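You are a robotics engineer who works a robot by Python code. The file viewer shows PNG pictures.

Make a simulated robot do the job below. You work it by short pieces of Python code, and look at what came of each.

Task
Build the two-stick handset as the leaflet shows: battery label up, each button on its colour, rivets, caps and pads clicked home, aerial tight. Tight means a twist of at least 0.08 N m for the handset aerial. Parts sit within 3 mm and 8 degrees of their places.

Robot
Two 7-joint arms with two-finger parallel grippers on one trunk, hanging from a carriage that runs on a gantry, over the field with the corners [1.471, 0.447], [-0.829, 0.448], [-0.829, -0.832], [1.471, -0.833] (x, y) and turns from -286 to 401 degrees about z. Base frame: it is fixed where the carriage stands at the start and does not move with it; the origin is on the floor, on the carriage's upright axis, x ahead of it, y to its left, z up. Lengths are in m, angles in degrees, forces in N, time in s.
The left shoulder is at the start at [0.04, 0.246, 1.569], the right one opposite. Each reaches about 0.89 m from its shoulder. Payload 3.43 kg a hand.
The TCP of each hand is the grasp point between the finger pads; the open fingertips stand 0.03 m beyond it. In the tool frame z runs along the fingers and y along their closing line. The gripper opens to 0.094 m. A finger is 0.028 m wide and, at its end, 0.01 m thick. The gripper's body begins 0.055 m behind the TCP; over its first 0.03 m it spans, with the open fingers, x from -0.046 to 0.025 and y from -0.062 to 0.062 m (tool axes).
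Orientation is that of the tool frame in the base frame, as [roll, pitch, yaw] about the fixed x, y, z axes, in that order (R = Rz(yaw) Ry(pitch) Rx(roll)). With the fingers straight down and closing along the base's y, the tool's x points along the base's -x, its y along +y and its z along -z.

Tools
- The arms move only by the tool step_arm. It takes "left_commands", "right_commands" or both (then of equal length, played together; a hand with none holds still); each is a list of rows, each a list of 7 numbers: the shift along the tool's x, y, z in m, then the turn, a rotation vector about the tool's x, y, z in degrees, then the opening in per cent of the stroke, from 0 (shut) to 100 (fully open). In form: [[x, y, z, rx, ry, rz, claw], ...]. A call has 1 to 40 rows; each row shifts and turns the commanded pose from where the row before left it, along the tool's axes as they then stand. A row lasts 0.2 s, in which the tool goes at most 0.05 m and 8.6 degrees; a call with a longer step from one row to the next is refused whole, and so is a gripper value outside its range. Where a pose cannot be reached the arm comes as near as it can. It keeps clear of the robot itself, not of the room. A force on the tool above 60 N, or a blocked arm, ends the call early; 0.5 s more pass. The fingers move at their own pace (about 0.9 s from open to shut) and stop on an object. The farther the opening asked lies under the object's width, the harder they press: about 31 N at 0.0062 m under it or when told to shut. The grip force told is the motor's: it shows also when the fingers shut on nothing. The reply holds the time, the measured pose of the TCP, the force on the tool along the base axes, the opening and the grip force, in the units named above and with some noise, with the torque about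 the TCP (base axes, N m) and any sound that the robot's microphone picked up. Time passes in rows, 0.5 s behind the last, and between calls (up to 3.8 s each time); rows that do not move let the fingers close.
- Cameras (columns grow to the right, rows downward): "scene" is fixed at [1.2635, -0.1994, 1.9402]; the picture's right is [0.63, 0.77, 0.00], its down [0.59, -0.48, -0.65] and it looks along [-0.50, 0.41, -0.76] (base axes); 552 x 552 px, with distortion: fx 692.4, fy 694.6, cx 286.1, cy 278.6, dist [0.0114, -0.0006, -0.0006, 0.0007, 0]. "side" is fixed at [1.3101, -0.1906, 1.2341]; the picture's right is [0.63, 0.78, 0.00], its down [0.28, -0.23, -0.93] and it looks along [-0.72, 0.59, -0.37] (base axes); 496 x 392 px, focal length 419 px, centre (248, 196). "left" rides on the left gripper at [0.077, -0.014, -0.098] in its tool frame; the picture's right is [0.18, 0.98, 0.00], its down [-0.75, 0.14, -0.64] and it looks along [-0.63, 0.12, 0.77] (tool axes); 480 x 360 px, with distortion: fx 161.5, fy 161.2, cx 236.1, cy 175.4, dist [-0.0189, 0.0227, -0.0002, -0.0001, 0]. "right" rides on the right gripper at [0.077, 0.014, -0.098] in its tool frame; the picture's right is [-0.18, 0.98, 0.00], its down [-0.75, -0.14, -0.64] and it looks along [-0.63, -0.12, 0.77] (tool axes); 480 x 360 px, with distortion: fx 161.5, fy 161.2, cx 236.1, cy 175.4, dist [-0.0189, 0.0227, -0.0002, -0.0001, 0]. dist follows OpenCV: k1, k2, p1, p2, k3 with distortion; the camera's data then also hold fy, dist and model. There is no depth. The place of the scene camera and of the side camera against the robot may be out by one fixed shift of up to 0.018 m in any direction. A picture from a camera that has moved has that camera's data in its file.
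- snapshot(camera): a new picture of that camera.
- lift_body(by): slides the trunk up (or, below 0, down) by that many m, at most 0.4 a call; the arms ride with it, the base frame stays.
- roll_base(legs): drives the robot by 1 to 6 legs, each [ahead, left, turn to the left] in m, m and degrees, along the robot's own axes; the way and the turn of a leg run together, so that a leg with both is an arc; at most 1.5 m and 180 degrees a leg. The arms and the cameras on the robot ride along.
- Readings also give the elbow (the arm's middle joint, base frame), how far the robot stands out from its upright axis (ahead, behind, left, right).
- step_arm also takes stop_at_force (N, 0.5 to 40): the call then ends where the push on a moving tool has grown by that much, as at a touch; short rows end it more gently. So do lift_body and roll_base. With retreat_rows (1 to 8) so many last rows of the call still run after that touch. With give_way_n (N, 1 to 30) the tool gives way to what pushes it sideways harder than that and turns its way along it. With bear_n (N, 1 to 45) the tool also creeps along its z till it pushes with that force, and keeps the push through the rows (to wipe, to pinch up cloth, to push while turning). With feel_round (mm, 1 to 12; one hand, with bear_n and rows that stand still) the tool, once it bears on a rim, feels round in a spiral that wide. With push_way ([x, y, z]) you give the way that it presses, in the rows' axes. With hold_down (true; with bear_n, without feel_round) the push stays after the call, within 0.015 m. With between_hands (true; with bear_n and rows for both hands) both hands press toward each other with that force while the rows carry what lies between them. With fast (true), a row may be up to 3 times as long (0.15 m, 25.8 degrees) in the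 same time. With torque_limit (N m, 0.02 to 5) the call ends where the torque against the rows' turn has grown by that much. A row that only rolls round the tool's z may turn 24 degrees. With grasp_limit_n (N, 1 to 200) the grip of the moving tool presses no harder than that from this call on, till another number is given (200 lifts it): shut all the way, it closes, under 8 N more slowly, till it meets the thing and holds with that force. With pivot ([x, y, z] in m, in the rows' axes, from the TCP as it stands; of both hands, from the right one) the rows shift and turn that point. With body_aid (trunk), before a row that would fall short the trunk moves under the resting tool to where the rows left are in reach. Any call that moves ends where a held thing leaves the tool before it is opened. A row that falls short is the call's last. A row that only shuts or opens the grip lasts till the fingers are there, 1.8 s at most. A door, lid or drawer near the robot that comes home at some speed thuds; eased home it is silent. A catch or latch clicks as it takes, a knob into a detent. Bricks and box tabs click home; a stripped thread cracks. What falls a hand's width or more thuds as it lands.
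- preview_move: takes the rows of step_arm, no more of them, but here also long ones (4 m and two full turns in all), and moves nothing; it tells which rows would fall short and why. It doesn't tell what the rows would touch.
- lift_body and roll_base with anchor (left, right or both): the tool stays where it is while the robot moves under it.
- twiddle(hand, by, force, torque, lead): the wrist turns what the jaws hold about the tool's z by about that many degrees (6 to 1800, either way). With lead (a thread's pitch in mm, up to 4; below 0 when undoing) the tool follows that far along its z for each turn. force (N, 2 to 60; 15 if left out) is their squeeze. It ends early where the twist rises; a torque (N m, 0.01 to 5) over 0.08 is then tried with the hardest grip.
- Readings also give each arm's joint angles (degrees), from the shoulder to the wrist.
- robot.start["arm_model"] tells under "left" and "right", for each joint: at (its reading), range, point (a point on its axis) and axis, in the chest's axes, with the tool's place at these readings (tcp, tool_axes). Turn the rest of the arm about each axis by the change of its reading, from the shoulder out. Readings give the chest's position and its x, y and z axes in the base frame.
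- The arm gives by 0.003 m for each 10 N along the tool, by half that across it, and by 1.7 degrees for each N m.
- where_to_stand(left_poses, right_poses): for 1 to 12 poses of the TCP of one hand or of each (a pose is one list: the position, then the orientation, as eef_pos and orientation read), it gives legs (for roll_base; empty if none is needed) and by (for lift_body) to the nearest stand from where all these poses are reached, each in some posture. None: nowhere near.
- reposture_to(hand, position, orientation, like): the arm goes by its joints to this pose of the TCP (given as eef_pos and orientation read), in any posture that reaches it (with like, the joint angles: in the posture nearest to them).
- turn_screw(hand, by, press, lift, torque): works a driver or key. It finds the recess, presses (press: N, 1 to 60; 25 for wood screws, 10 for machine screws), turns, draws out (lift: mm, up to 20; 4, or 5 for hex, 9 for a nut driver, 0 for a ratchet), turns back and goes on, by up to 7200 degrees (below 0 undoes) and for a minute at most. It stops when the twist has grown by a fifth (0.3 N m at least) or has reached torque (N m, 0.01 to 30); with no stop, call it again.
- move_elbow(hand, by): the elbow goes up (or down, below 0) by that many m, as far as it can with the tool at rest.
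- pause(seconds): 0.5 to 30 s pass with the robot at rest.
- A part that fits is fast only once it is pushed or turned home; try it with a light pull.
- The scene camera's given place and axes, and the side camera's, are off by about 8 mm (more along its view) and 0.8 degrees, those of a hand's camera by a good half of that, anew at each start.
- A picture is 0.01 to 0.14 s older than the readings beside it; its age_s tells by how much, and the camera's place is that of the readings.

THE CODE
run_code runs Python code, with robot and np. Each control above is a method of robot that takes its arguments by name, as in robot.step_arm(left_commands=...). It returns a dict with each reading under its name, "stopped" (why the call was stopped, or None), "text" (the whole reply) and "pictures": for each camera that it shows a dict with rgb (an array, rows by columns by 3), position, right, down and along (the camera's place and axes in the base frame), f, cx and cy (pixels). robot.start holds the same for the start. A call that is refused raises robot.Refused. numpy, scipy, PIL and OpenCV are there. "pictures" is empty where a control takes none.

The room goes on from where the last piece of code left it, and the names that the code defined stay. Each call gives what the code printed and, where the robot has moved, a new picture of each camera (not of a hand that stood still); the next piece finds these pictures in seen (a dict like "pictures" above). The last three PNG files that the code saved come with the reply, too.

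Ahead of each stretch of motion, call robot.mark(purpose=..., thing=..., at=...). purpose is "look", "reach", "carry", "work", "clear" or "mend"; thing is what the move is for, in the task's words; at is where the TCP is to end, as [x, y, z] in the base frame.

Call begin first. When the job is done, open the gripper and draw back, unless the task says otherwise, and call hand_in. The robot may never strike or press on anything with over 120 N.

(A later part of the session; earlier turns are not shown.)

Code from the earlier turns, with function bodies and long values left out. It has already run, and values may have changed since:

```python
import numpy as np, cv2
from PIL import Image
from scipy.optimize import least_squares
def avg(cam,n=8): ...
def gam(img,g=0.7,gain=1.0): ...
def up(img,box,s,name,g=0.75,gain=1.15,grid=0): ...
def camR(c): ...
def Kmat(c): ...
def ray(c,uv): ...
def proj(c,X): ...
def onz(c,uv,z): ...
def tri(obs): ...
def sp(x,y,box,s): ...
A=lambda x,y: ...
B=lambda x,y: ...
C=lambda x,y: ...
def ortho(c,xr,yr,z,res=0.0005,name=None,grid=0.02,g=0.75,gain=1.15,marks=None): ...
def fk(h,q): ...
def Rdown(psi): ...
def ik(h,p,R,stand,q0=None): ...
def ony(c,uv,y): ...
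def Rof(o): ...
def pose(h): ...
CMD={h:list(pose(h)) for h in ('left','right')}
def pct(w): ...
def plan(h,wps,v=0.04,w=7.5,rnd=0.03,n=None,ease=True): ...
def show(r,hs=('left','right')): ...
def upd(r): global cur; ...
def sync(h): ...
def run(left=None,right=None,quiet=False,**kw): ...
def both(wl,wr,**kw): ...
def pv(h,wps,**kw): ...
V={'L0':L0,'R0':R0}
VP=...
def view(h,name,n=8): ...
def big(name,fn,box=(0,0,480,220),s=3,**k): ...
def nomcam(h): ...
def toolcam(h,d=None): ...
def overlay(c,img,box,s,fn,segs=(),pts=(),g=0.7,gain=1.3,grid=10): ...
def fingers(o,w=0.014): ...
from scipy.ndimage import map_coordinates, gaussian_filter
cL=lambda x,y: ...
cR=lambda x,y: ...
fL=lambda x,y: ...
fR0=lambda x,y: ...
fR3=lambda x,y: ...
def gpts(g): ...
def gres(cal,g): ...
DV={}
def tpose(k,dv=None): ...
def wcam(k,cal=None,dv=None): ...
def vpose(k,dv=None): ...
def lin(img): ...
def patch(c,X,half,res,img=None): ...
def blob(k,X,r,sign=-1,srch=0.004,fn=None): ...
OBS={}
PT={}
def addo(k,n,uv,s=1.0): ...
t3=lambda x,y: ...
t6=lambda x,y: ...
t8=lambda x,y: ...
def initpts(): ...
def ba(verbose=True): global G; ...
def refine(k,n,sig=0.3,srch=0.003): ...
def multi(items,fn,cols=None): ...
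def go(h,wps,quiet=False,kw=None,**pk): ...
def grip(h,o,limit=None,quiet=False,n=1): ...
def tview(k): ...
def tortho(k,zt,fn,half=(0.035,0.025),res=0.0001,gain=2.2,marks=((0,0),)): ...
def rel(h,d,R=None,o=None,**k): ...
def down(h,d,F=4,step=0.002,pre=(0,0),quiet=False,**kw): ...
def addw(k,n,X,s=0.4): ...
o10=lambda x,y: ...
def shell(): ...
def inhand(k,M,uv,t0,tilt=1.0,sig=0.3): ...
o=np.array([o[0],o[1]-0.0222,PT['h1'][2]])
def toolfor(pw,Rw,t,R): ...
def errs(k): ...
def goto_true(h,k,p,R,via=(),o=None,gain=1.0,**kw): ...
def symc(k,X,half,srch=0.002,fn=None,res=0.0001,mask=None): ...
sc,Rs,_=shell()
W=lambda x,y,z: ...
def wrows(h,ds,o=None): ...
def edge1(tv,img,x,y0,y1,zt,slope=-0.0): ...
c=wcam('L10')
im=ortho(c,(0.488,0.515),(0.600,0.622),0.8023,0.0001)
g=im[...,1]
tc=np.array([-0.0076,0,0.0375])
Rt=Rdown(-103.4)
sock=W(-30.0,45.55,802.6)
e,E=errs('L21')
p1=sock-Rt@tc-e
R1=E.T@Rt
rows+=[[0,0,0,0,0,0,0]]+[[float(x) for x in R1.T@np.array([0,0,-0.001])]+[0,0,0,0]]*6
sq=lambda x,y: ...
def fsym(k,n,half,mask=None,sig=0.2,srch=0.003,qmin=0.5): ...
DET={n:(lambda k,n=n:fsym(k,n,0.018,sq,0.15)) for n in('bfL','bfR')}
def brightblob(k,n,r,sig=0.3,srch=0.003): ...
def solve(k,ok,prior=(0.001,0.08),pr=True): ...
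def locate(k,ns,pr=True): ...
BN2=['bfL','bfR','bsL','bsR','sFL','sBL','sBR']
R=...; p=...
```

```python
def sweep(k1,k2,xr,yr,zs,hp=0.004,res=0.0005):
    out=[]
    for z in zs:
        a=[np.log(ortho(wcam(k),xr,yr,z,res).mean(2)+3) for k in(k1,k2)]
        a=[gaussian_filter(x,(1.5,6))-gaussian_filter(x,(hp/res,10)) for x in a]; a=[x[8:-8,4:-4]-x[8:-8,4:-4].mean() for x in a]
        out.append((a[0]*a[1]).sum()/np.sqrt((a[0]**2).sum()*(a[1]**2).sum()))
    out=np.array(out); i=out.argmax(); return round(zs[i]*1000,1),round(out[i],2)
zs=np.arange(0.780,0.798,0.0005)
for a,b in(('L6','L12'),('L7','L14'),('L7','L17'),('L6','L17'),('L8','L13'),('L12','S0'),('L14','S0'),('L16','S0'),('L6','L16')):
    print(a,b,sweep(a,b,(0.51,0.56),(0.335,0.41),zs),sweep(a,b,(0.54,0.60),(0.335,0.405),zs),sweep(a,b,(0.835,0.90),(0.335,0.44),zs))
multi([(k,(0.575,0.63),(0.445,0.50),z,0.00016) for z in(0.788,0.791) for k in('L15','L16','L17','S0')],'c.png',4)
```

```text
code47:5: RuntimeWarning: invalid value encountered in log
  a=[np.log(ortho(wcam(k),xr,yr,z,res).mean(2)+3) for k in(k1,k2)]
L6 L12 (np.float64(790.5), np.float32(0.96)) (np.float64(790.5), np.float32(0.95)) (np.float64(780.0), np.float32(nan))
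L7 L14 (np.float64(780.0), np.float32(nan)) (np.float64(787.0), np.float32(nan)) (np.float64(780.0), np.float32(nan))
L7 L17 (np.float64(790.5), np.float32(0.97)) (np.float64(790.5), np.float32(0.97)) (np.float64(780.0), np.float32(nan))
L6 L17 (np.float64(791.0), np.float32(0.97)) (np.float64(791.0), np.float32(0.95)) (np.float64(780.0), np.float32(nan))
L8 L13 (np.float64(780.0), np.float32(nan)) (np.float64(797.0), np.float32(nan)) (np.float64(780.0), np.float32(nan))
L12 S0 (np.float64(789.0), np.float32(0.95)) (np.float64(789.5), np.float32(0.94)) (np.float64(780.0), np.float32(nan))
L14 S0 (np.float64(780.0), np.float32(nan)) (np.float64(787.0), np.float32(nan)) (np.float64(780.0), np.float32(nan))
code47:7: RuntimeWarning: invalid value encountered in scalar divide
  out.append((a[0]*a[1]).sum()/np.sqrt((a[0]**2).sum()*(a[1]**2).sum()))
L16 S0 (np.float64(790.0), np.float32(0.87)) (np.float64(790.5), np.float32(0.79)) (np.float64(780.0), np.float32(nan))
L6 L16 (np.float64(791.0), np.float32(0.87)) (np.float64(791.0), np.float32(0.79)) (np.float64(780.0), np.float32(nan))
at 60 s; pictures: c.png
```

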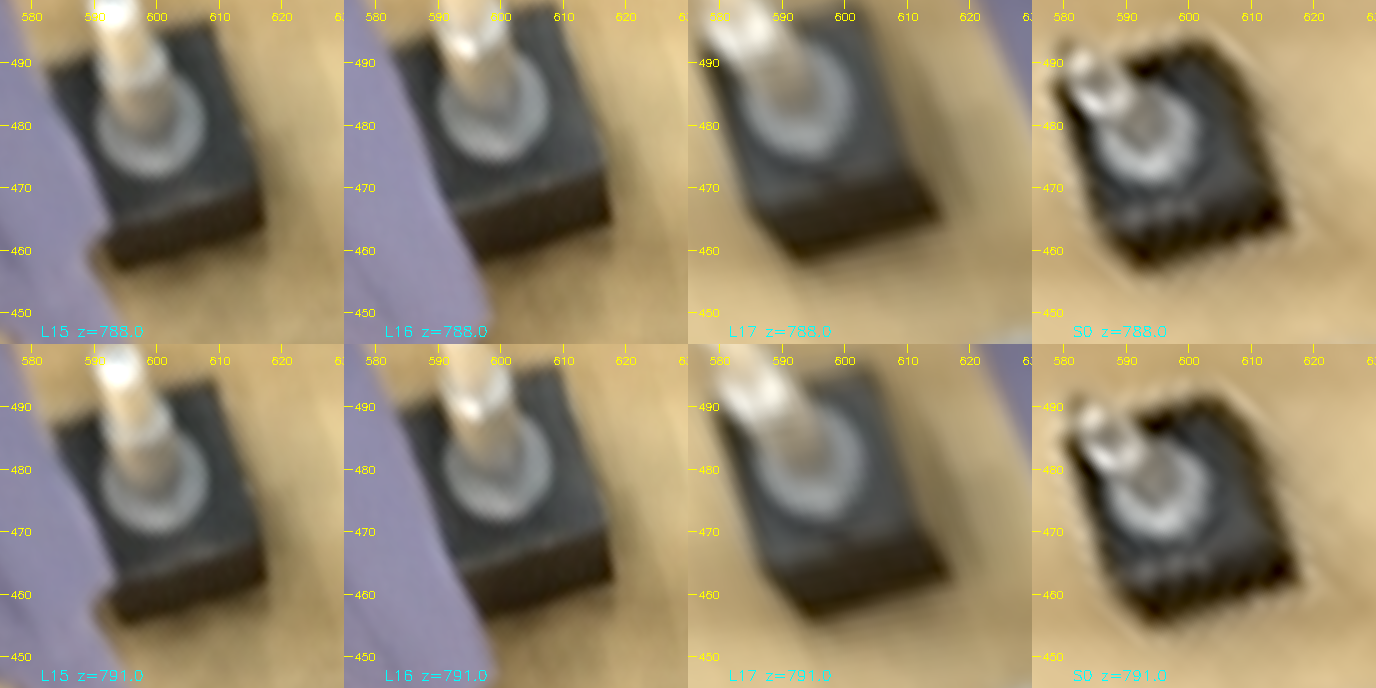

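```python
tc=np.array([-0.0063,0,0.0355]); p,R=vpose('L22'); d=W(-30,45.55,803.5)-(p+R@tc); print(d*1000)
run(left=wrows('left',[(d[0]/2,d[1]/2,0.0006),(d[0]/2,d[1]/2,0),(0,0,0)]+[(0,0,-0.001)]*6),stop_at_force=3)
view('left','L23',20); BN2=['bfL','bfR','sBL','sBR']; p,R=locate('L23',BN2); print('crystal bottom',np.round((p+R@tc-W(-30,45.55,800.5))*1000,2))
multi([('L23',(0.67,0.715),(0.395,0.43),z,0.00007,dict(marks=[sock])) for z in(0.8035,)],'b.png',2)
```

```text
[ 0.54148211  1.6414867  -0.02347948]
t 62.3 stopped stopped in row 9 (left hand): the force on the tool changed by as much as was asked; the commanded pose now lies on the row's line, as far along as the tool got
left pos [0.6897, 0.4075, 0.8346] ori [180.0, -0.2, -103.8] F [0.0, -0.6, 0.4] M [0.01, -0.03, 0.02] open 0.0118 gf 12.6 q [-1.2, 0.6, -53.9, 87.5, 7.7, -86.4, 32.7]
  > left joints allow a turn about the tool's z of: [350.0, -110.0]
  > stopped in row 9 (left hand): the force on the tool changed by as much as was asked; the commanded pose now lies on the row's line, as far along as the tool got
  meas-cmd mm [0. 0. 0.] deg [0. 0. 0.]
L23 {'bfL': [0.0, -0.23], 'bfR': [0.05, 0.07], 'sBL': [-0.14, 0.29], 'sBR': [-0.28, 1.04]} dv [-0.09 -0.28  0.67] [ 0.01 -0.04  0.06]
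  true [689.98 407.5  835.3 ] tip [689.94 407.42 805.3 ] psi -103.68 true-cmd [0.28 0.   0.7 ]
crystal bottom [-0.08  0.23 -0.72]
at 62 s; pictures: scene, left, side, b.png
```

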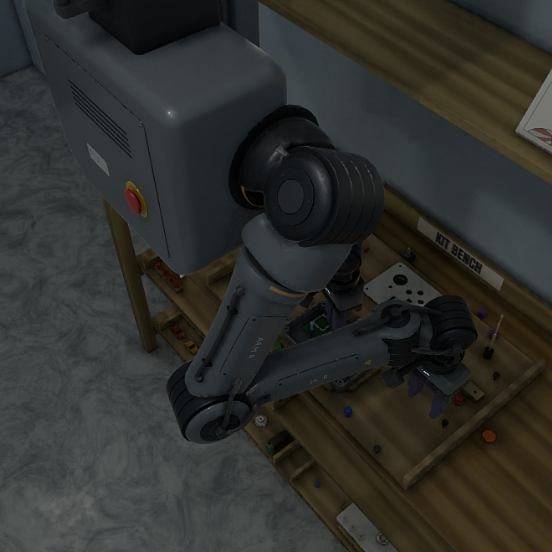

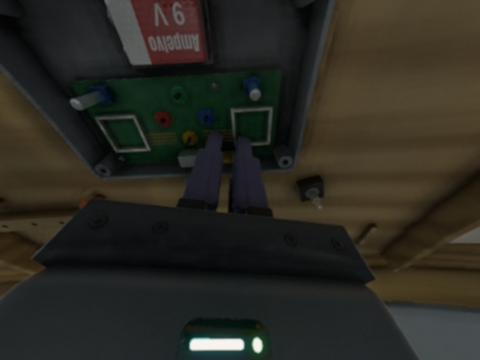

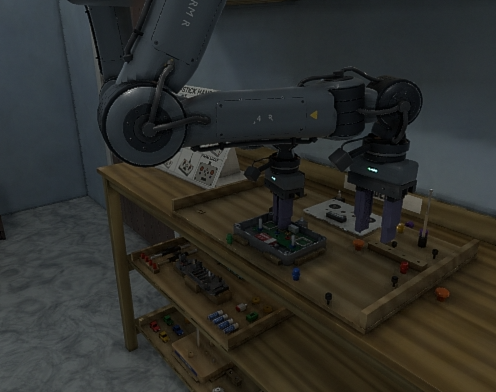

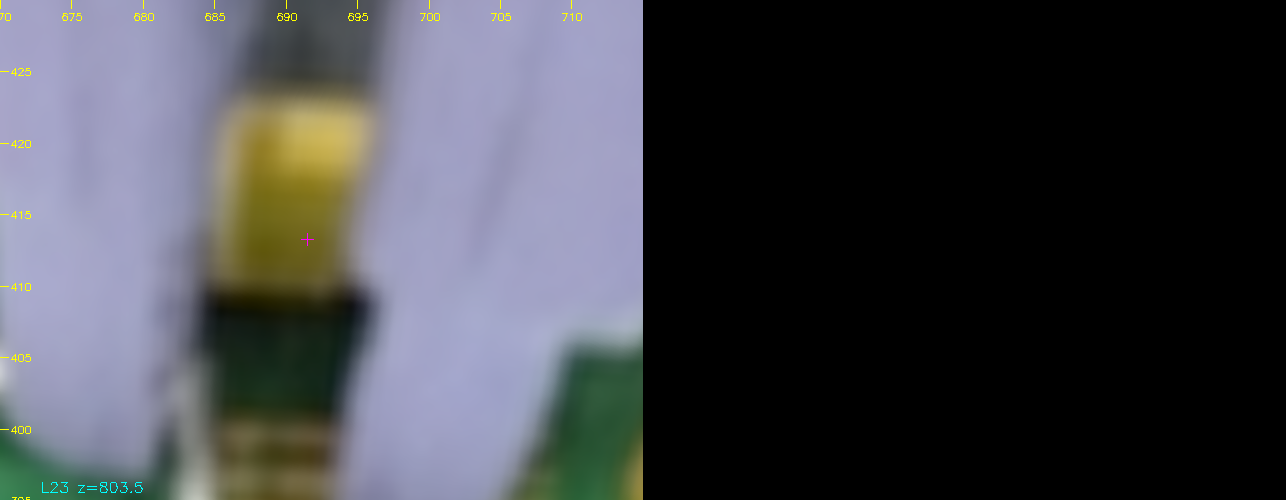

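```python
ZT=0.7905
multi([(k,(0.645,0.68),(0.265,0.30),0.812,0.00011) for k in('L6','L8','S0','R0')]+[(k,(0.835,0.875),(0.272,0.307),0.812,0.00011) for k in('L6','R3','R2','S0')],'a.png',4)
up(V['L7']['rgb'],(0,25,70,80),14,'b.png',gain=2)
def vortho(k,X,half=0.02,z0=0.785,z1=0.825,res=0.0001):
    c=wcam(k); d=X[:2]-c['position'][:2]; d/=np.linalg.norm(d); u=np.array([d[1],-d[0],0])
    s=np.arange(-half,half,res); z=np.arange(z1,z0,-res); SS,ZZ=np.meshgrid(s,z)
    Pp=np.array([X[0],X[1],0])+SS.reshape(-1,1)*u+ZZ.reshape(-1,1)*[0,0,1]; uv=proj(c,Pp).astype(np.float32)
    im=cv2.remap(np.asarray(c['rgb'],np.float32),uv[:,0].reshape(SS.shape),uv[:,1].reshape(SS.shape),cv2.INTER_CUBIC)
    a=np.ascontiguousarray(gam(im,0.7,215/np.percentile(im.max(2),98)))
    for zz in np.arange(np.ceil(z0*200)/200,z1,0.005):
        Y=int((z1-zz)/res); cv2.line(a,(0,Y),(8,Y),(255,255,0),1); cv2.putText(a,'%d'%round(zz*1000),(10,Y+4),0,0.35,(255,255,0),1)
    for ss in np.arange(-0.015,0.016,0.005):
        Xx=int((ss+half)/res); cv2.line(a,(Xx,0),(Xx,8),(255,255,0),1)
    cv2.putText(a,'%s el %.0f'%(k,np.degrees(np.arctan2(c['position'][2]-0.8,np.linalg.norm(X[:2]-c['position'][:2])))),(40,a.shape[0]-8),0,0.5,(0,255,255),1)
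    return a
Image.fromarray(np.hstack([vortho('D0',np.array([0.854,0.291])),vortho('L8',np.array([0.963,0.467])),vortho('L7',np.array([0.854,0.291]))])).save('c.png')
```

```text
at 62 s; pictures: a.png, b.png, c.png
```

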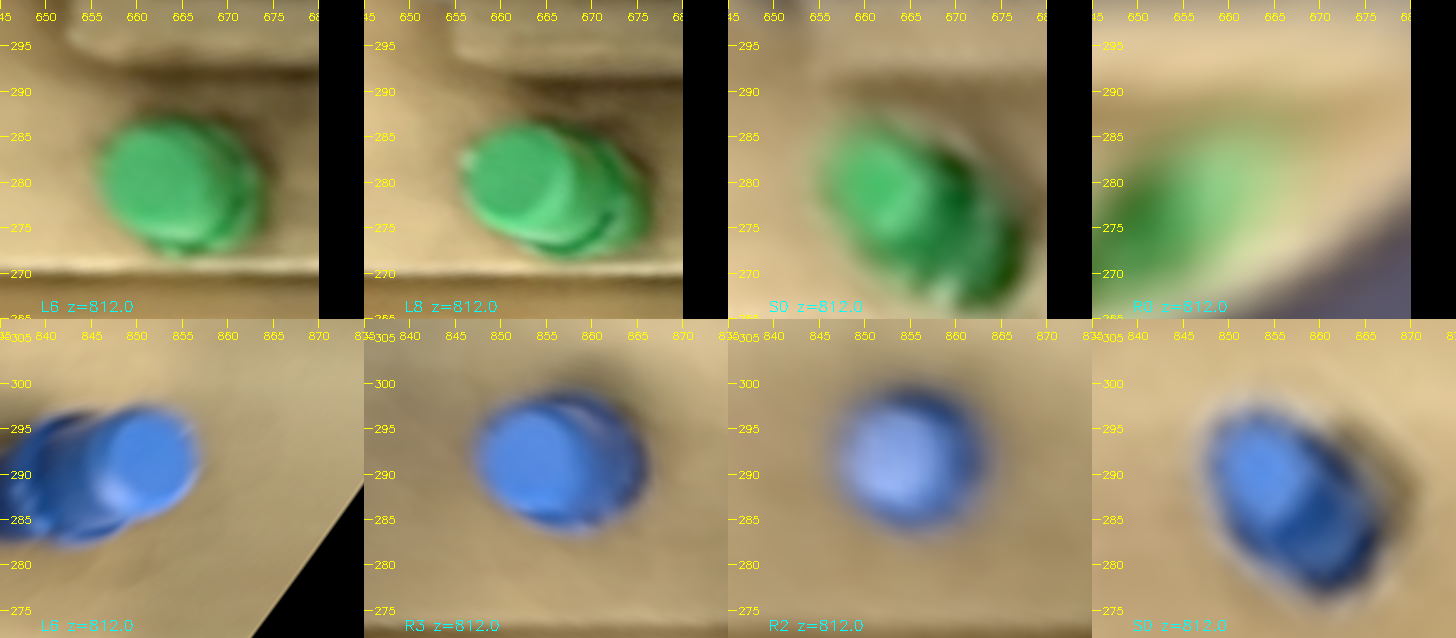

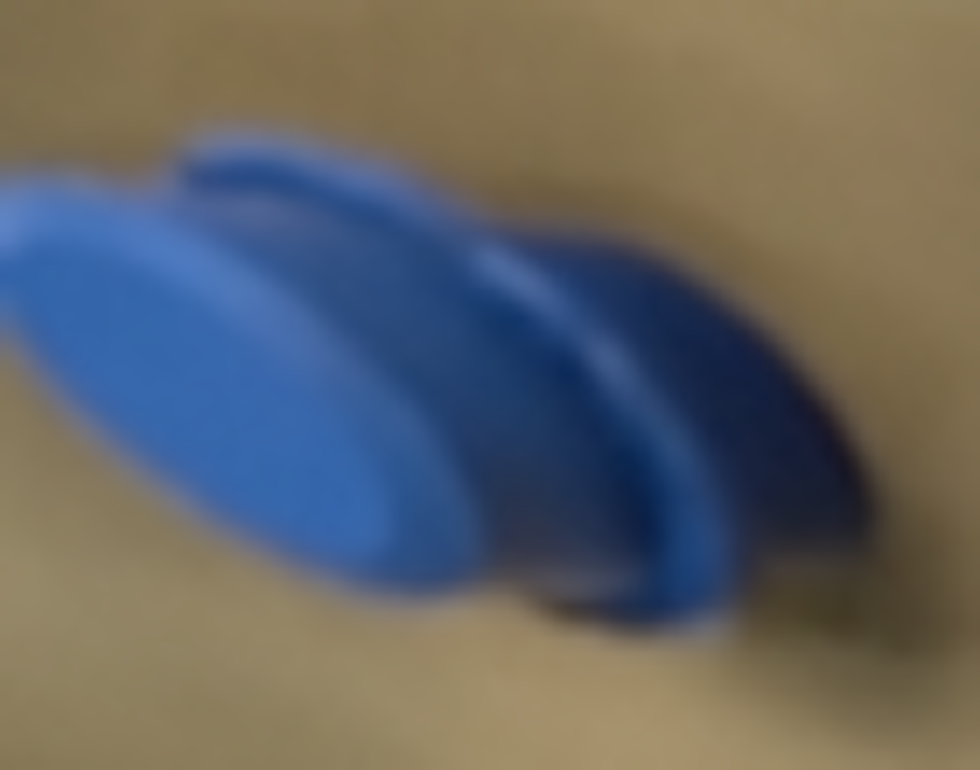

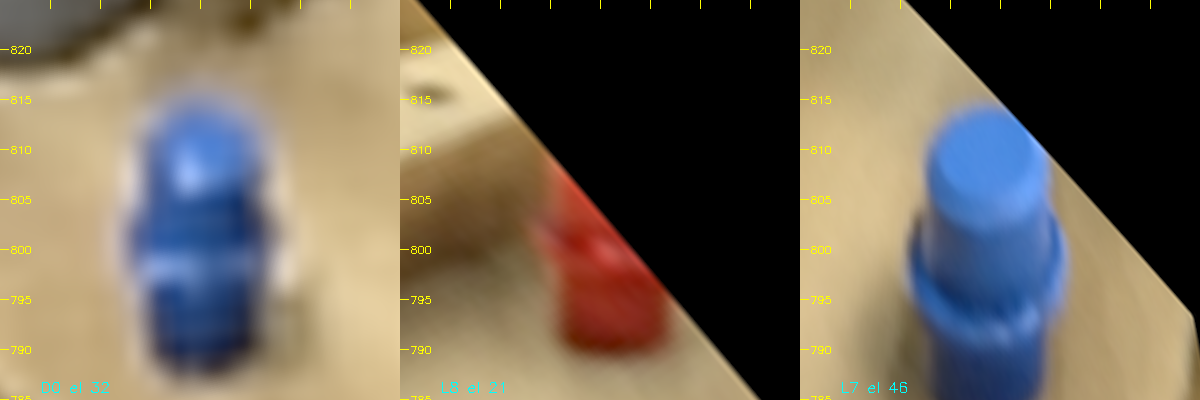

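```python
robot.mark(purpose='clear',thing='crystal',at=[0.690,0.407,0.872])
grip('left',pct(0.0152),quiet=False)
robot.mark(purpose='reach',thing='green button',at=[0.6616,0.2804,0.834])
p=CMD['left'][0]
go('left',[((p[0]-0.0003,p[1]-0.0003,p[2]+0.004),None,None),((p[0]-0.0003,p[1]-0.0003,0.875),None,None),((0.665,0.30,0.875),Rdown(-90),pct(0.024)),((0.6616,0.2804,0.856),Rdown(-90),None)],rnd=0.008,v=0.03)
view('left','L24',14); locate('L24',['sFL','sFR'])
view('right','R7',20)
multi([('L24',(0.645,0.68),(0.265,0.30),0.8113,0.00006,dict(marks=[(0.6616,0.2804)]))],'a.png')
for k in('R5','R7'): locate(k,['sFR','sBR','lFR','lFL','k1','k4'])
multi([(k,(0.68,0.75),(0.35,0.425),0.807,0.00016,dict(marks=[W(0,-5,807),W(17,12,807),W(-17,12,807),W(0,29,807)])) for k in('L17','L22','R7')],'b.png',3)
```

```text
t 63.0 stopped None
left pos [0.6896, 0.4073, 0.8346] ori [180.0, -0.2, -103.8] F [0.2, -0.7, 0.6] M [-0.01, 0.02, 0.02] open 0.0157 gf 0.0 q [-1.2, 0.6, -53.9, 87.5, 7.7, -86.4, 32.7]
  > left joints allow a turn about the tool's z of: [350.0, -110.0]
  meas-cmd mm [-0.1 -0.2  0. ] deg [0. 0. 0.]
t 65.0 stopped None
left pos [0.6615, 0.2808, 0.8566] ori [180.0, 0.0, -89.8] F [0.4, 0.5, -1.0] M [0.01, -0.02, -0.05] open 0.0236 gf 0.0 q [-4.6, 15.0, -73.9, 104.6, 19.9, -89.0, 55.0]
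  > left joints allow a turn about the tool's z of: [310.0, -170.0]
  meas-cmd mm [-0.1  0.4  0.6] deg [-0.  -0.   0.2]
L24 {'sFL': [0.14, 0.55], 'sFR': [-0.07, -0.28]} dv [-0.26 -0.14  1.21] [ 0.    0.01 -0.03]
  true [662.28 281.53 858.06] tip [662.23 281.52 828.06] psi -89.87 true-cmd [0.68 1.13 2.06]
R5 {'sFR': [-0.06, -0.09], 'sBR': [0.05, 0.07], 'lFR': [0.11, 0.13], 'lFL': [-0.04, -0.08], 'k1': [-0.06, -0.03], 'k4': [0.02, -0.06]} dv [ 0.05 -0.39 -0.16] [-0.   -0.01  0.01]
  true [961.67 358.76 935.98] tip [961.61 358.72 905.98] psi -90.35 true-cmd [ 0.27 -0.44 -0.52]
R7 {'sFR': [0.03, -0.16], 'sBR': [0.1, -0.01], 'lFR': [-0.0, 0.16], 'lFL': [-0.16, -0.01], 'k1': [-0.09, 0.03], 'k4': [0.02, 0.01]} dv [ 0.07 -0.66  0.12] [-0.01 -0.01 -0.01]
  true [961.79 358.69 936.26] tip [961.73 358.65 906.26] psi -90.38 true-cmd [ 0.39 -0.51 -0.24]
at 65 s; pictures: scene, left, side, a.png, b.png
```

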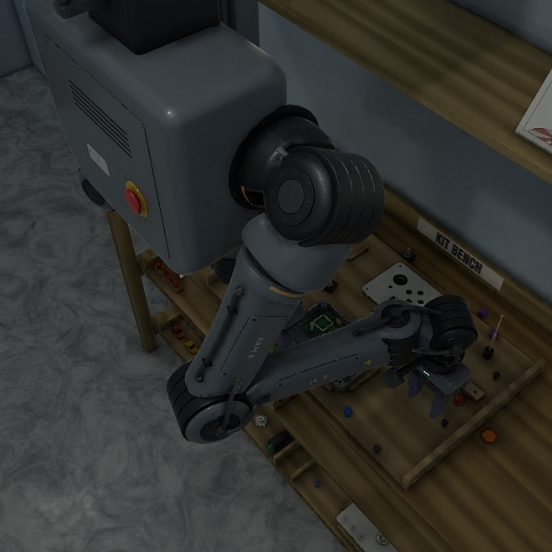

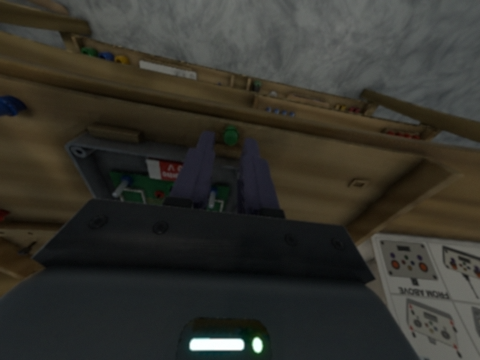

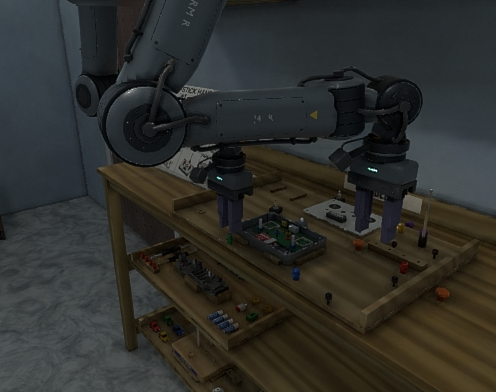

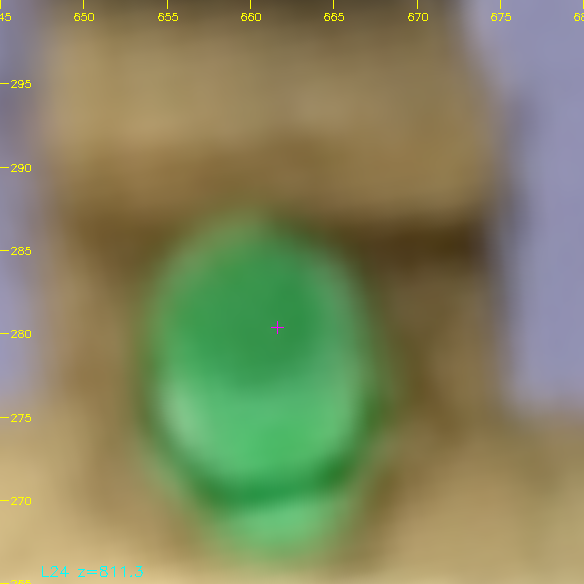

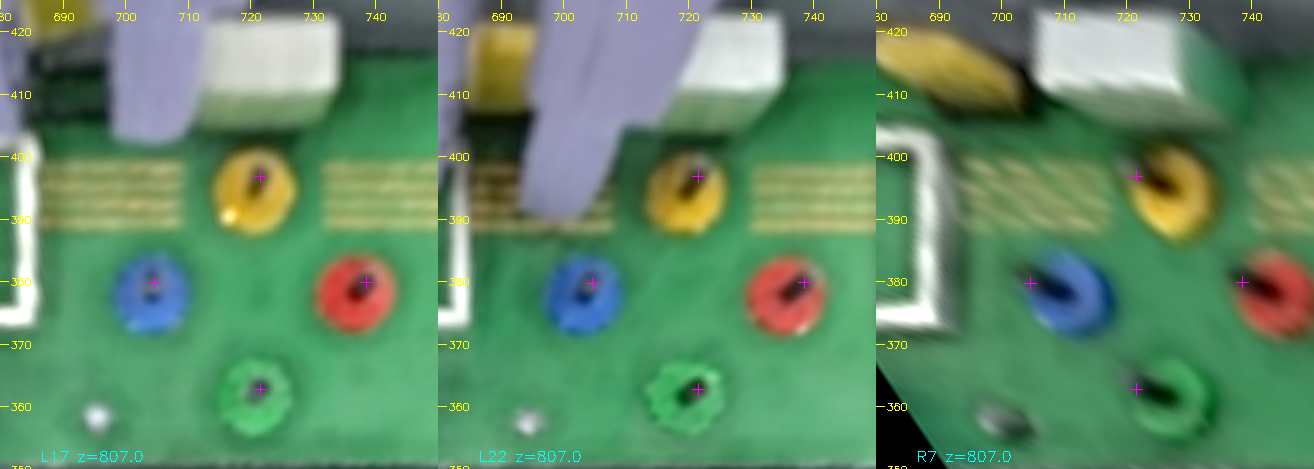

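```python
rel('left',(-0.0018,-0.0008,-0.0232),Rdown(-90.1),pct(0.020),v=0.012)
view('left','L25',14); locate('L25',['sFR','bfR'])
tortho('L25',0.0225,'a.png',half=(0.02,0.02),res=0.00005,gain=3)
```

```text
t 66.2 stopped None
left pos [0.6609, 0.2789, 0.834] ori [180.0, 0.0, -89.8] F [0.2, -0.4, 0.3] M [0.02, 0.01, 0.02] open 0.0207 gf 0.2 q [-6.2, 14.1, -72.1, 100.6, 19.2, -85.1, 53.9]
  > left joints allow a turn about the tool's z of: [360.0, -170.0]
  meas-cmd mm [ 1.1 -0.7  1.2] deg [0.  0.  0.3]
L25 {'sFR': [0.04, 0.01]} dv [-0.34  0.21 -0.2 ] [-0.  0.  0.]
  true [661.03 279.96 833.98] tip [661.   279.98 803.98] psi -89.81 true-cmd [1.23 0.36 1.18]
at 66 s; pictures: scene, left, side, a.png
```

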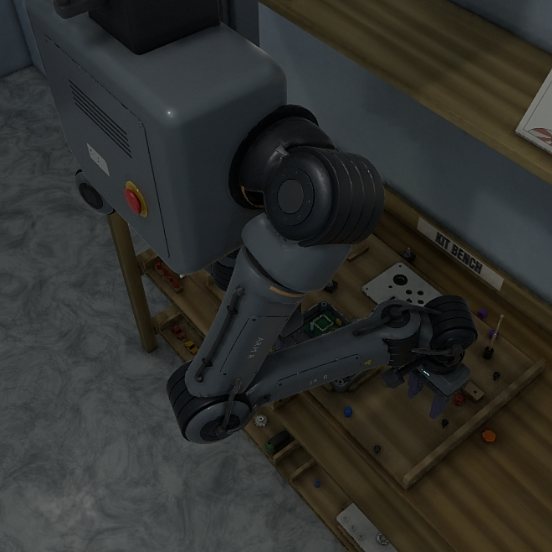

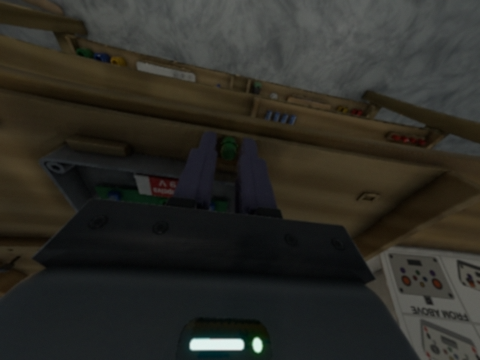

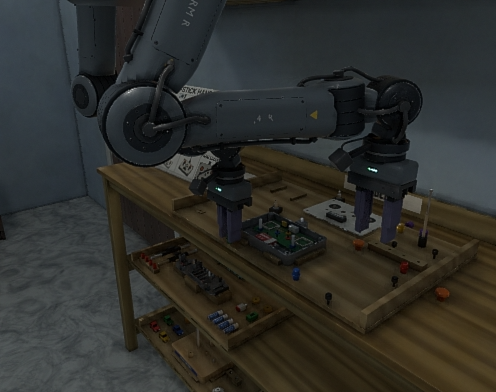

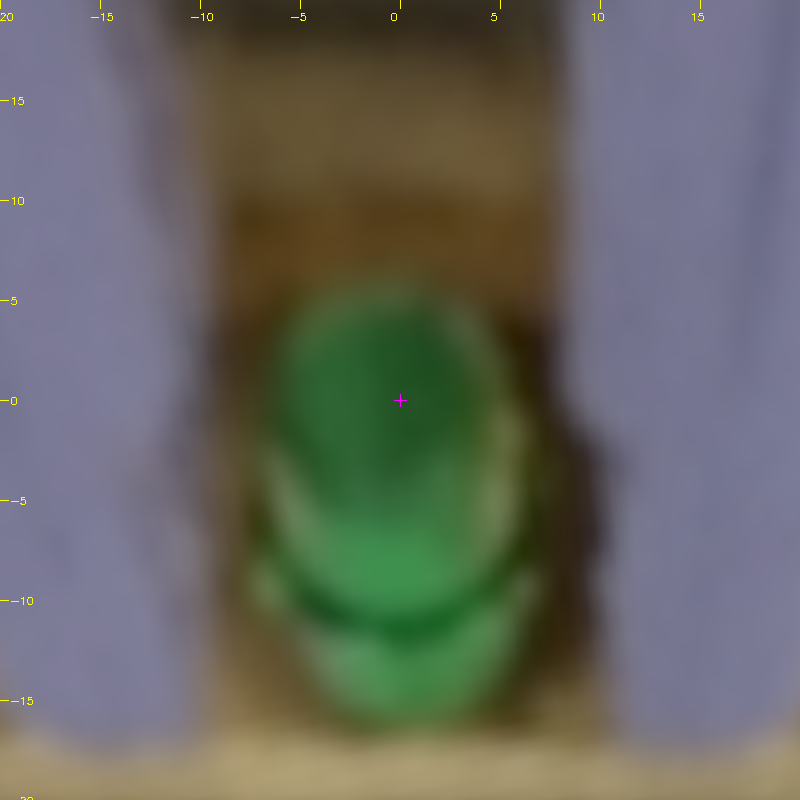

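```python
grip('left',0,15)
robot.mark(purpose='carry',thing='green button',at=[0.7216,0.3628,0.845])
p=CMD['left'][0]; tg=W(0,-5,856)
go('left',[((p[0],p[1],0.872),None,None),((tg[0]-0.005,tg[1]-0.006,0.872),None,None),(tg-[0.0005,0.0005,0],Rdown(-90),None)],rnd=0.012,v=0.03)
view('left','L26',16); ALLB=['bfL','bfR','sFL','sFR','sBL','sBR']; locate('L26',ALLB)
tortho('L26',0.0225,'a.png',half=(0.02,0.025),res=0.00005,gain=3)
multi([('L26',(0.625,0.82),(0.305,0.435),0.8028,0.00018,dict(marks=[W(0,-5,807),W(17,12,807),W(-17,12,807),PT['bfL'],PT['bfR']]))],'b.png')
```

```text
t 67.4 stopped None
left pos [0.6609, 0.2789, 0.8341] ori [180.0, 0.0, -89.8] F [-0.1, -1.5, 0.0] M [0.04, -0.03, -0.05] open 0.0108 gf 13.4 q [-6.2, 14.1, -72.1, 100.6, 19.2, -85.1, 53.9]
  > left joints allow a turn about the tool's z of: [360.0, -170.0]
  meas-cmd mm [ 1.1 -0.7  1.3] deg [0.  0.  0.3]
t 69.2 stopped None
left pos [0.7218, 0.3613, 0.8571] ori [179.8, -0.1, -89.9] F [1.2, 1.0, 0.1] M [-0.02, -0.03, 0.03] open 0.0108 gf 13.3 q [-0.5, 0.7, -64.6, 90.4, 16.5, -89.7, 48.4]
  > left joints allow a turn about the tool's z of: [310.0, -120.0]
  meas-cmd mm [ 0.7 -1.   1.1] deg [-0.1  0.2  0.1]
L26 {'bfL': [0.34, -0.45], 'bfR': [0.05, -0.07], 'sFL': [-0.44, 0.25], 'sFR': [-0.83, 0.71], 'sBL': [-0.08, 0.02], 'sBR': [-0.28, 0.4]} dv [ 0.2  -0.5  -1.11] [-0.02 -0.04  0.09]
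  true [722.16 361.33 856.12] tip [722.06 361.27 826.12] psi -89.79 true-cmd [ 1.06 -0.98  0.12]
at 69 s; pictures: scene, left, side, a.png, b.png
```

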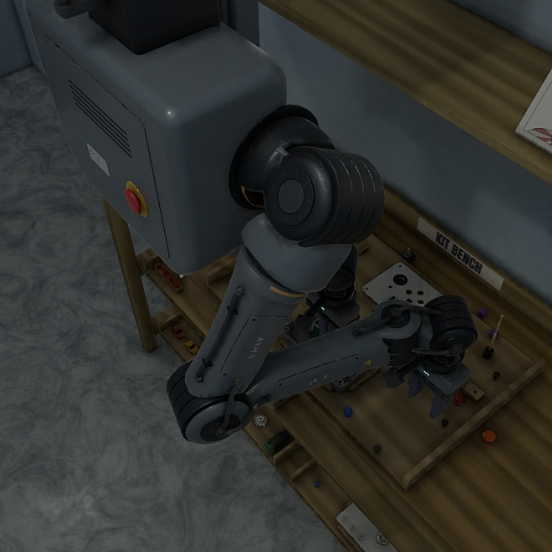

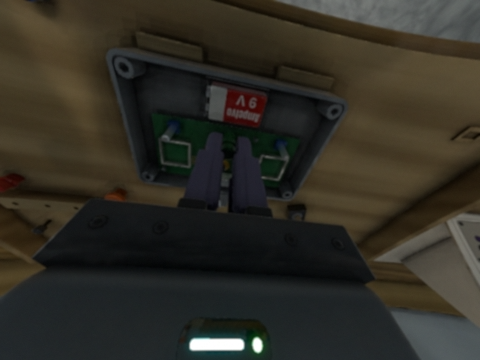

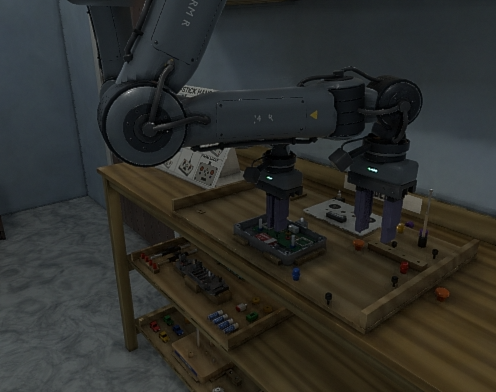

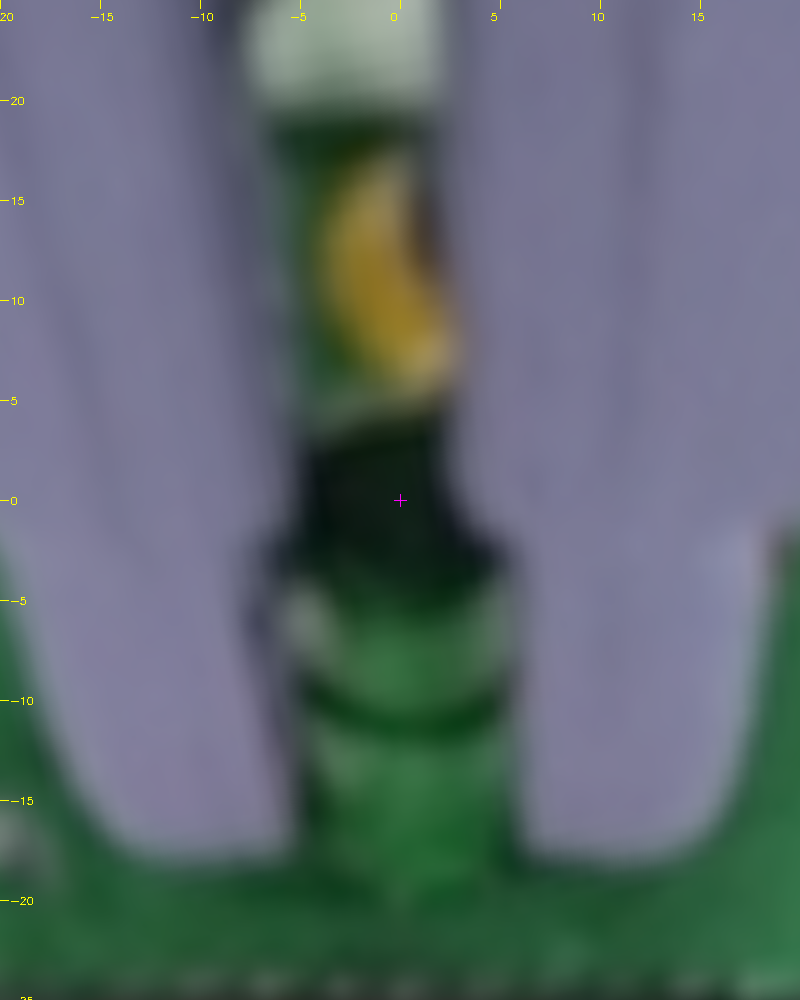

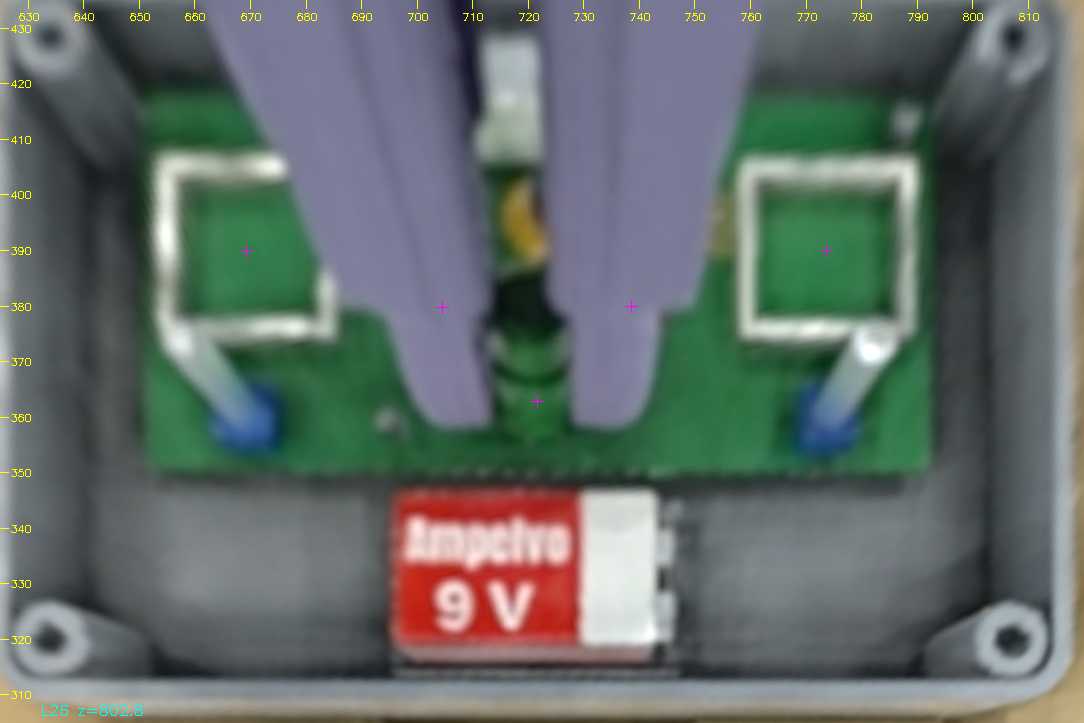

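```python
def hidden(k,Pw,margin=0.0025,extra=()):
    p,R=vpose(k); h=V[k]['hand']; o=VP[k][2]; c=toolcam(h)['position']; Q=(np.array(Pw)-p)@R
    boxes=[((-0.014,o/2,0.003),(0.014,o/2+0.010,0.03)),((-0.014,-o/2-0.010,0.003),(0.014,-o/2,0.03)),((-0.015,o/2,-0.06),(0.015,o/2+0.019,0.005)),((-0.015,-o/2-0.019,-0.06),(0.015,-o/2,0.005)),((-0.05,-0.05,-0.13),(0.025,0.05,-0.055))]+list(extra)
    hid=np.zeros(len(Q),bool); D=Q-c; D[np.abs(D)<1e-9]=1e-9
    for lo,hi in boxes:
        t1=(np.array(lo)-margin-c)/D; t2=(np.array(hi)+margin-c)/D
        tn=np.minimum(t1,t2).max(1); tf=np.maximum(t1,t2).min(1); hid|=(tn<tf)&(tn<1)&(tf>0)
    uv=proj(wcam(k),Pw); hid|=(uv[:,0]<4)|(uv[:,0]>475)|(uv[:,1]<4)|(uv[:,1]>355)
    return hid
def measure(k,F,rng=0.003):
    """F: list of (P,n,kind) kind 0 ridge, +1 brighter along n, -1 darker along n"""
    c=wcam(k); I=lin(c['rgb']); Ib=I[...,2]; out=[]
    t=np.linspace(-rng,rng,41)
    for P_,n,kind in F:
        uv=proj(c,P_+t[:,None]*n); v=map_coordinates(Ib,[uv[:,1],uv[:,0]],order=1)
        if kind==0:
            w=np.clip(v-(v.min()+v.max())/2,0,None); q=(v.max()-max(v[0],v[-1]))/(v.max()+1e-6)
        else:
            g=gaussian_filter(np.gradient(v)*kind,2); w=np.clip(g-g.max()*0.4,0,None); q=kind*(v[-1]-v[0])/(v.max()+1e-6)
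        out.append(((w*t).sum()/(w.sum()+1e-12),q))
    return np.array(out)
def track(k,F,extra=(),pr=True,prior=(0.001,0.08),pts=(),sig=0.35,rngs=(0.0035,0.003,0.003)):
    DV[k]=np.zeros(6); P_=np.array([f[0] for f in F]); N=np.array([f[1] for f in F])
    for rng in rngs:
        vis=~(hidden(k,P_+N*0.001,extra=extra)|hidden(k,P_-N*0.001,extra=extra)); m=np.zeros((len(F),2)); m[vis]=measure(k,[f for f,v in zip(F,vis) if v],rng); ok=vis&(m[:,1]>0.35)
        c=wcam(k); uv=proj(c,P_[ok]+N[ok]*m[ok,:1]); Tn=np.cross(N[ok],[0,0,1.]); d=proj(c,P_[ok]+Tn*0.001)-proj(c,P_[ok]); nn=np.stack([-d[:,1],d[:,0]],1); nn/=np.linalg.norm(nn,axis=1)[:,None]
        def f(e): return np.r_[((proj(wcam(k,None,e),P_[ok])-uv)*nn).sum(1)/sig,e/np.array([prior[0]]*3+[np.radians(prior[1])]*3)]
        s=least_squares(f,DV[k],x_scale=0.001,loss='cauchy',f_scale=1.5); DV[k]=s.x
    p,R=vpose(k)
    if pr:
        print(k,'n',ok.sum(),'of',len(F),'med|res| px %.2f'%(np.median(np.abs(s.fun[:-6]))*sig),'dv',np.round(s.x[:3]*1000,2),np.round(np.degrees(s.x[3:]),2))
        print('  true',np.round(p*1000,2),'psi',round(np.degrees(np.arctan2(R[1,0],R[0,0])),2),'tilt',np.round(np.degrees(R[:2,2]),2),'true-cmd',np.round((p-V[k]['cmd'][0])*1000,2))
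    return p,R
def frameF(cx,cy,hw=14.7,z=802.8):
    F=[]
    for s in np.linspace(-10,10,6):
        for sg in(1,-1):
            F.append((W(cx+s,cy+sg*hw,z),Rs@np.array([0,1.,0]),0)); F.append((W(cx+sg*hw,cy+s,z),Rs@np.array([1.,0,0]),0))
    return F
FB=frameF(-52.3,22.2)+frameF(52.2,22.1)
for k in('L14','L17','L18','L19','L20','L22','L23','L26'): track(k,FB)
track('R7',FB)
m=measure('L17',FB); print(np.round(m[:,0].reshape(2,6,4).mean(1)*1000,2))
p,R=vpose('L26'); tg_=np.array([0.0003,0,0.0435]); print('button bottom - pin',np.round((p+R@tg_-W(0,-5,801.5))*1000,2))
```

```text
L14 n 47 of 48 med|res| px 0.20 dv [ 0.27 -0.11 -0.15] [ 0.03 -0.02  0.01]
  true [721.63 407.01 835.81] psi -90.1 tilt [0.01 0.27] true-cmd [-0.17  0.11 -0.09]
L17 n 44 of 48 med|res| px 0.18 dv [ 0.67 -0.3   1.07] [ 0.01 -0.03  0.05]
  true [691.89 406.41 858.23] psi -89.72 tilt [-0.11 -0.3 ] true-cmd [0.39 0.41 0.23]
L18 n 42 of 48 med|res| px 0.25 dv [-0.02 -0.31 -0.6 ] [ 0.02 -0.01  0.04]
  true [689.14 405.52 843.12] psi -100.72 tilt [0.16 0.05] true-cmd [-0.49  0.44 -0.67]
L19 n 41 of 48 med|res| px 0.22 dv [-0.68 -0.16  0.7 ] [ 0.02 -0.02  0.04]
  true [689.12 404.78 838.99] psi -100.66 tilt [0.21 0.07] true-cmd [-0.98 -0.22  0.49]
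L20 n 42 of 48 med|res| px 0.25 dv [-0.42 -0.29  0.38] [ 0.02  0.01 -0.03]
  true [689.39 406.12 839.13] psi -100.72 tilt [0.14 0.09] true-cmd [-0.61 -0.38 -0.07]
L22 n 42 of 48 med|res| px 0.22 dv [-0.18 -0.45  0.7 ] [ 0.02 -0.02  0.05]
  true [689.4  405.37 839.07] psi -103.66 tilt [-0.1  -0.17] true-cmd [0.3  0.27 0.47]
L23 n 42 of 48 med|res| px 0.20 dv [-0.28 -0.79  1.04] [ 0.02 -0.02  0.21]
  true [689.78 406.99 835.67] psi -103.53 tilt [-0.09 -0.16] true-cmd [ 0.08 -0.51  1.07]
L26 n 22 of 48 med|res| px 0.10 dv [ 0.07 -1.26 -0.56] [ 0.   -0.03  0.04]
  true [722.03 360.56 856.68] psi -89.84 tilt [-0.21 -0.07] true-cmd [ 0.93 -1.74  0.68]
R7 n 38 of 48 med|res| px 0.18 dv [ 0.2  -1.17 -0.01] [ 0.   -0.03  0.04]
  true [961.93 358.18 936.13] psi -90.32 tilt [-0.11 -0.06] true-cmd [ 0.53 -1.02 -0.37]
[[ 0.09 -0.26  0.1   0.06]
 [-0.41 -0.09  0.11  0.27]]
button bottom - pin [ 0.27 -2.59 11.68]
at 69 s; pictures: none, as the robot has not moved
```

```python
run(left=wrows('left',[(-0.0003,0.0018,-0.0015),(0,0,-0.001)]+[(0,0,-0.0015)]*9),stop_at_force=3)
view('left','L27',16); p,R=track('L27',FB); print('button bottom - pin',np.round((p+R@tg_-W(0,-5.4,801.5))*1000,2))
tortho('L27',0.0225,'a.png',half=(0.02,0.025),res=0.00006,gain=3)
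```

```text
t 70.7 stopped stopped in row 5 (left hand): the force on the tool changed by as much as was asked; the commanded pose now lies on the row's line, as far along as the tool got
left pos [0.7211, 0.3647, 0.8529] ori [179.9, -0.1, -89.8] F [0.0, -0.7, -0.7] M [0.02, 0.0, 0.03] open 0.0108 gf 13.6 q [-0.6, 0.6, -64.1, 89.7, 16.3, -89.0, 48.1]
  > left joints allow a turn about the tool's z of: [360.0, -110.0]
  > stopped in row 5 (left hand): the force on the tool changed by as much as was asked; the commanded pose now lies on the row's line, as far along as the tool got
  meas-cmd mm [0. 0. 0.] deg [0. 0. 0.]
L27 n 24 of 48 med|res| px 0.12 dv [-0.02 -1.26  0.3 ] [ 0.01 -0.04  0.09]
  true [721.69 362.97 852.83] psi -89.69 tilt [-0.05 -0.05] true-cmd [ 0.59 -1.73 -0.07]
button bottom - pin [0.05 0.23 7.83]
at 71 s; pictures: scene, left, side, a.png
```

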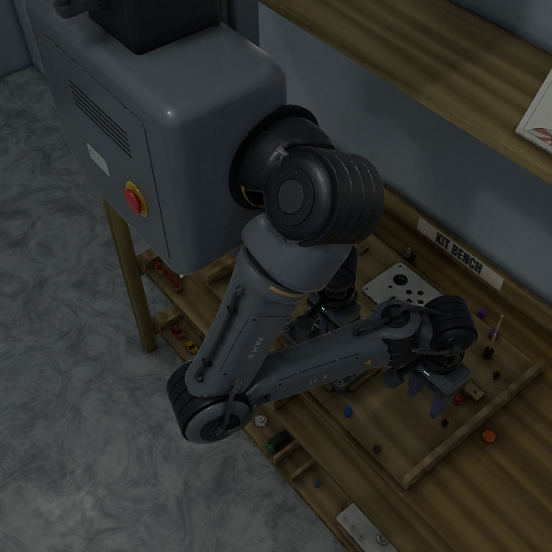

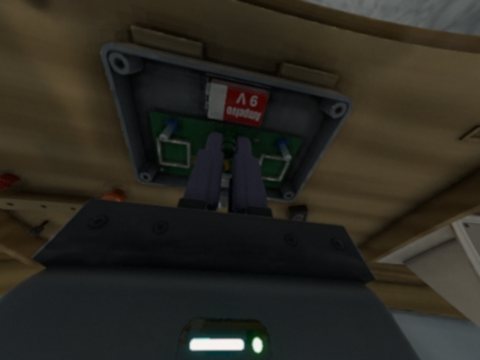

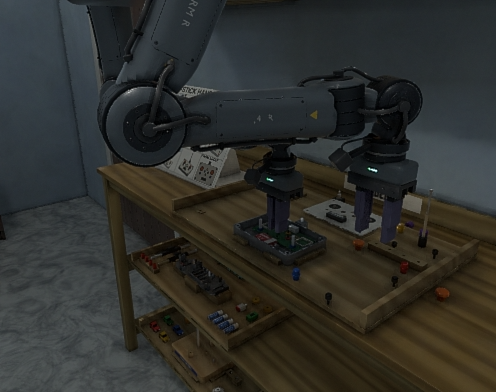

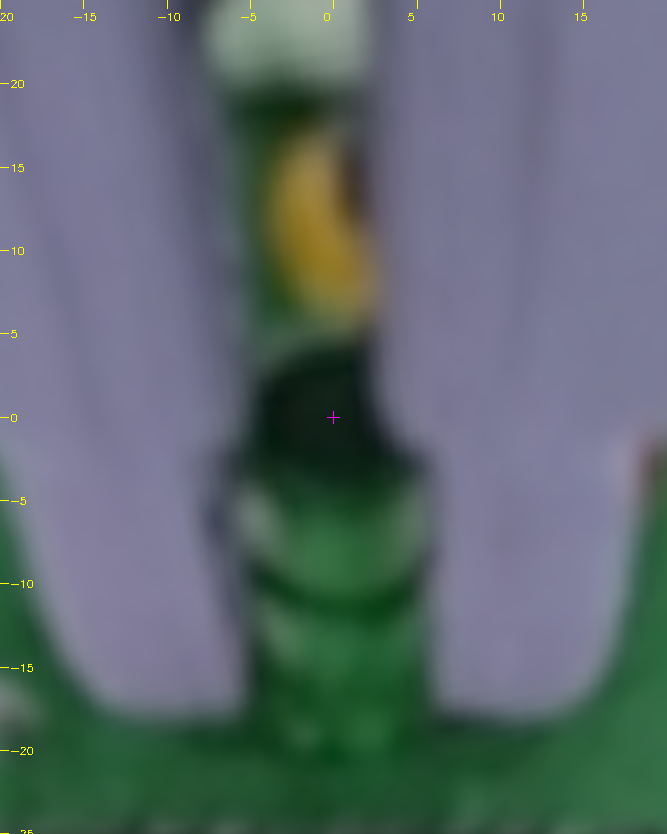

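```python
view('right','R8',30); track('R8',FB)
Xp=W(0,-5.4,801.5)
Image.fromarray(np.hstack([vortho('R7',Xp,z0=0.79,z1=0.83,res=0.00007),vortho('R8',Xp,z0=0.79,z1=0.83,res=0.00007)])).save('c.png')
multi([(k,(0.705,0.74),(0.345,0.38),z,0.00008,dict(marks=[Xp],g=0.6)) for k,z in(('L17',0.8015),('L17',0.809),('L22',0.809),('L27',0.8015),('L27',0.8093),('R8',0.8093))],'b.png',3)
```

```text
R8 n 24 of 48 med|res| px 0.13 dv [ 0.49 -1.42  0.27] [-0.    0.01  0.01]
  true [962.11 357.83 936.41] psi -90.36 tilt [-0.15 -0.07] true-cmd [ 0.71 -1.37 -0.09]
at 71 s; pictures: c.png, b.png
```

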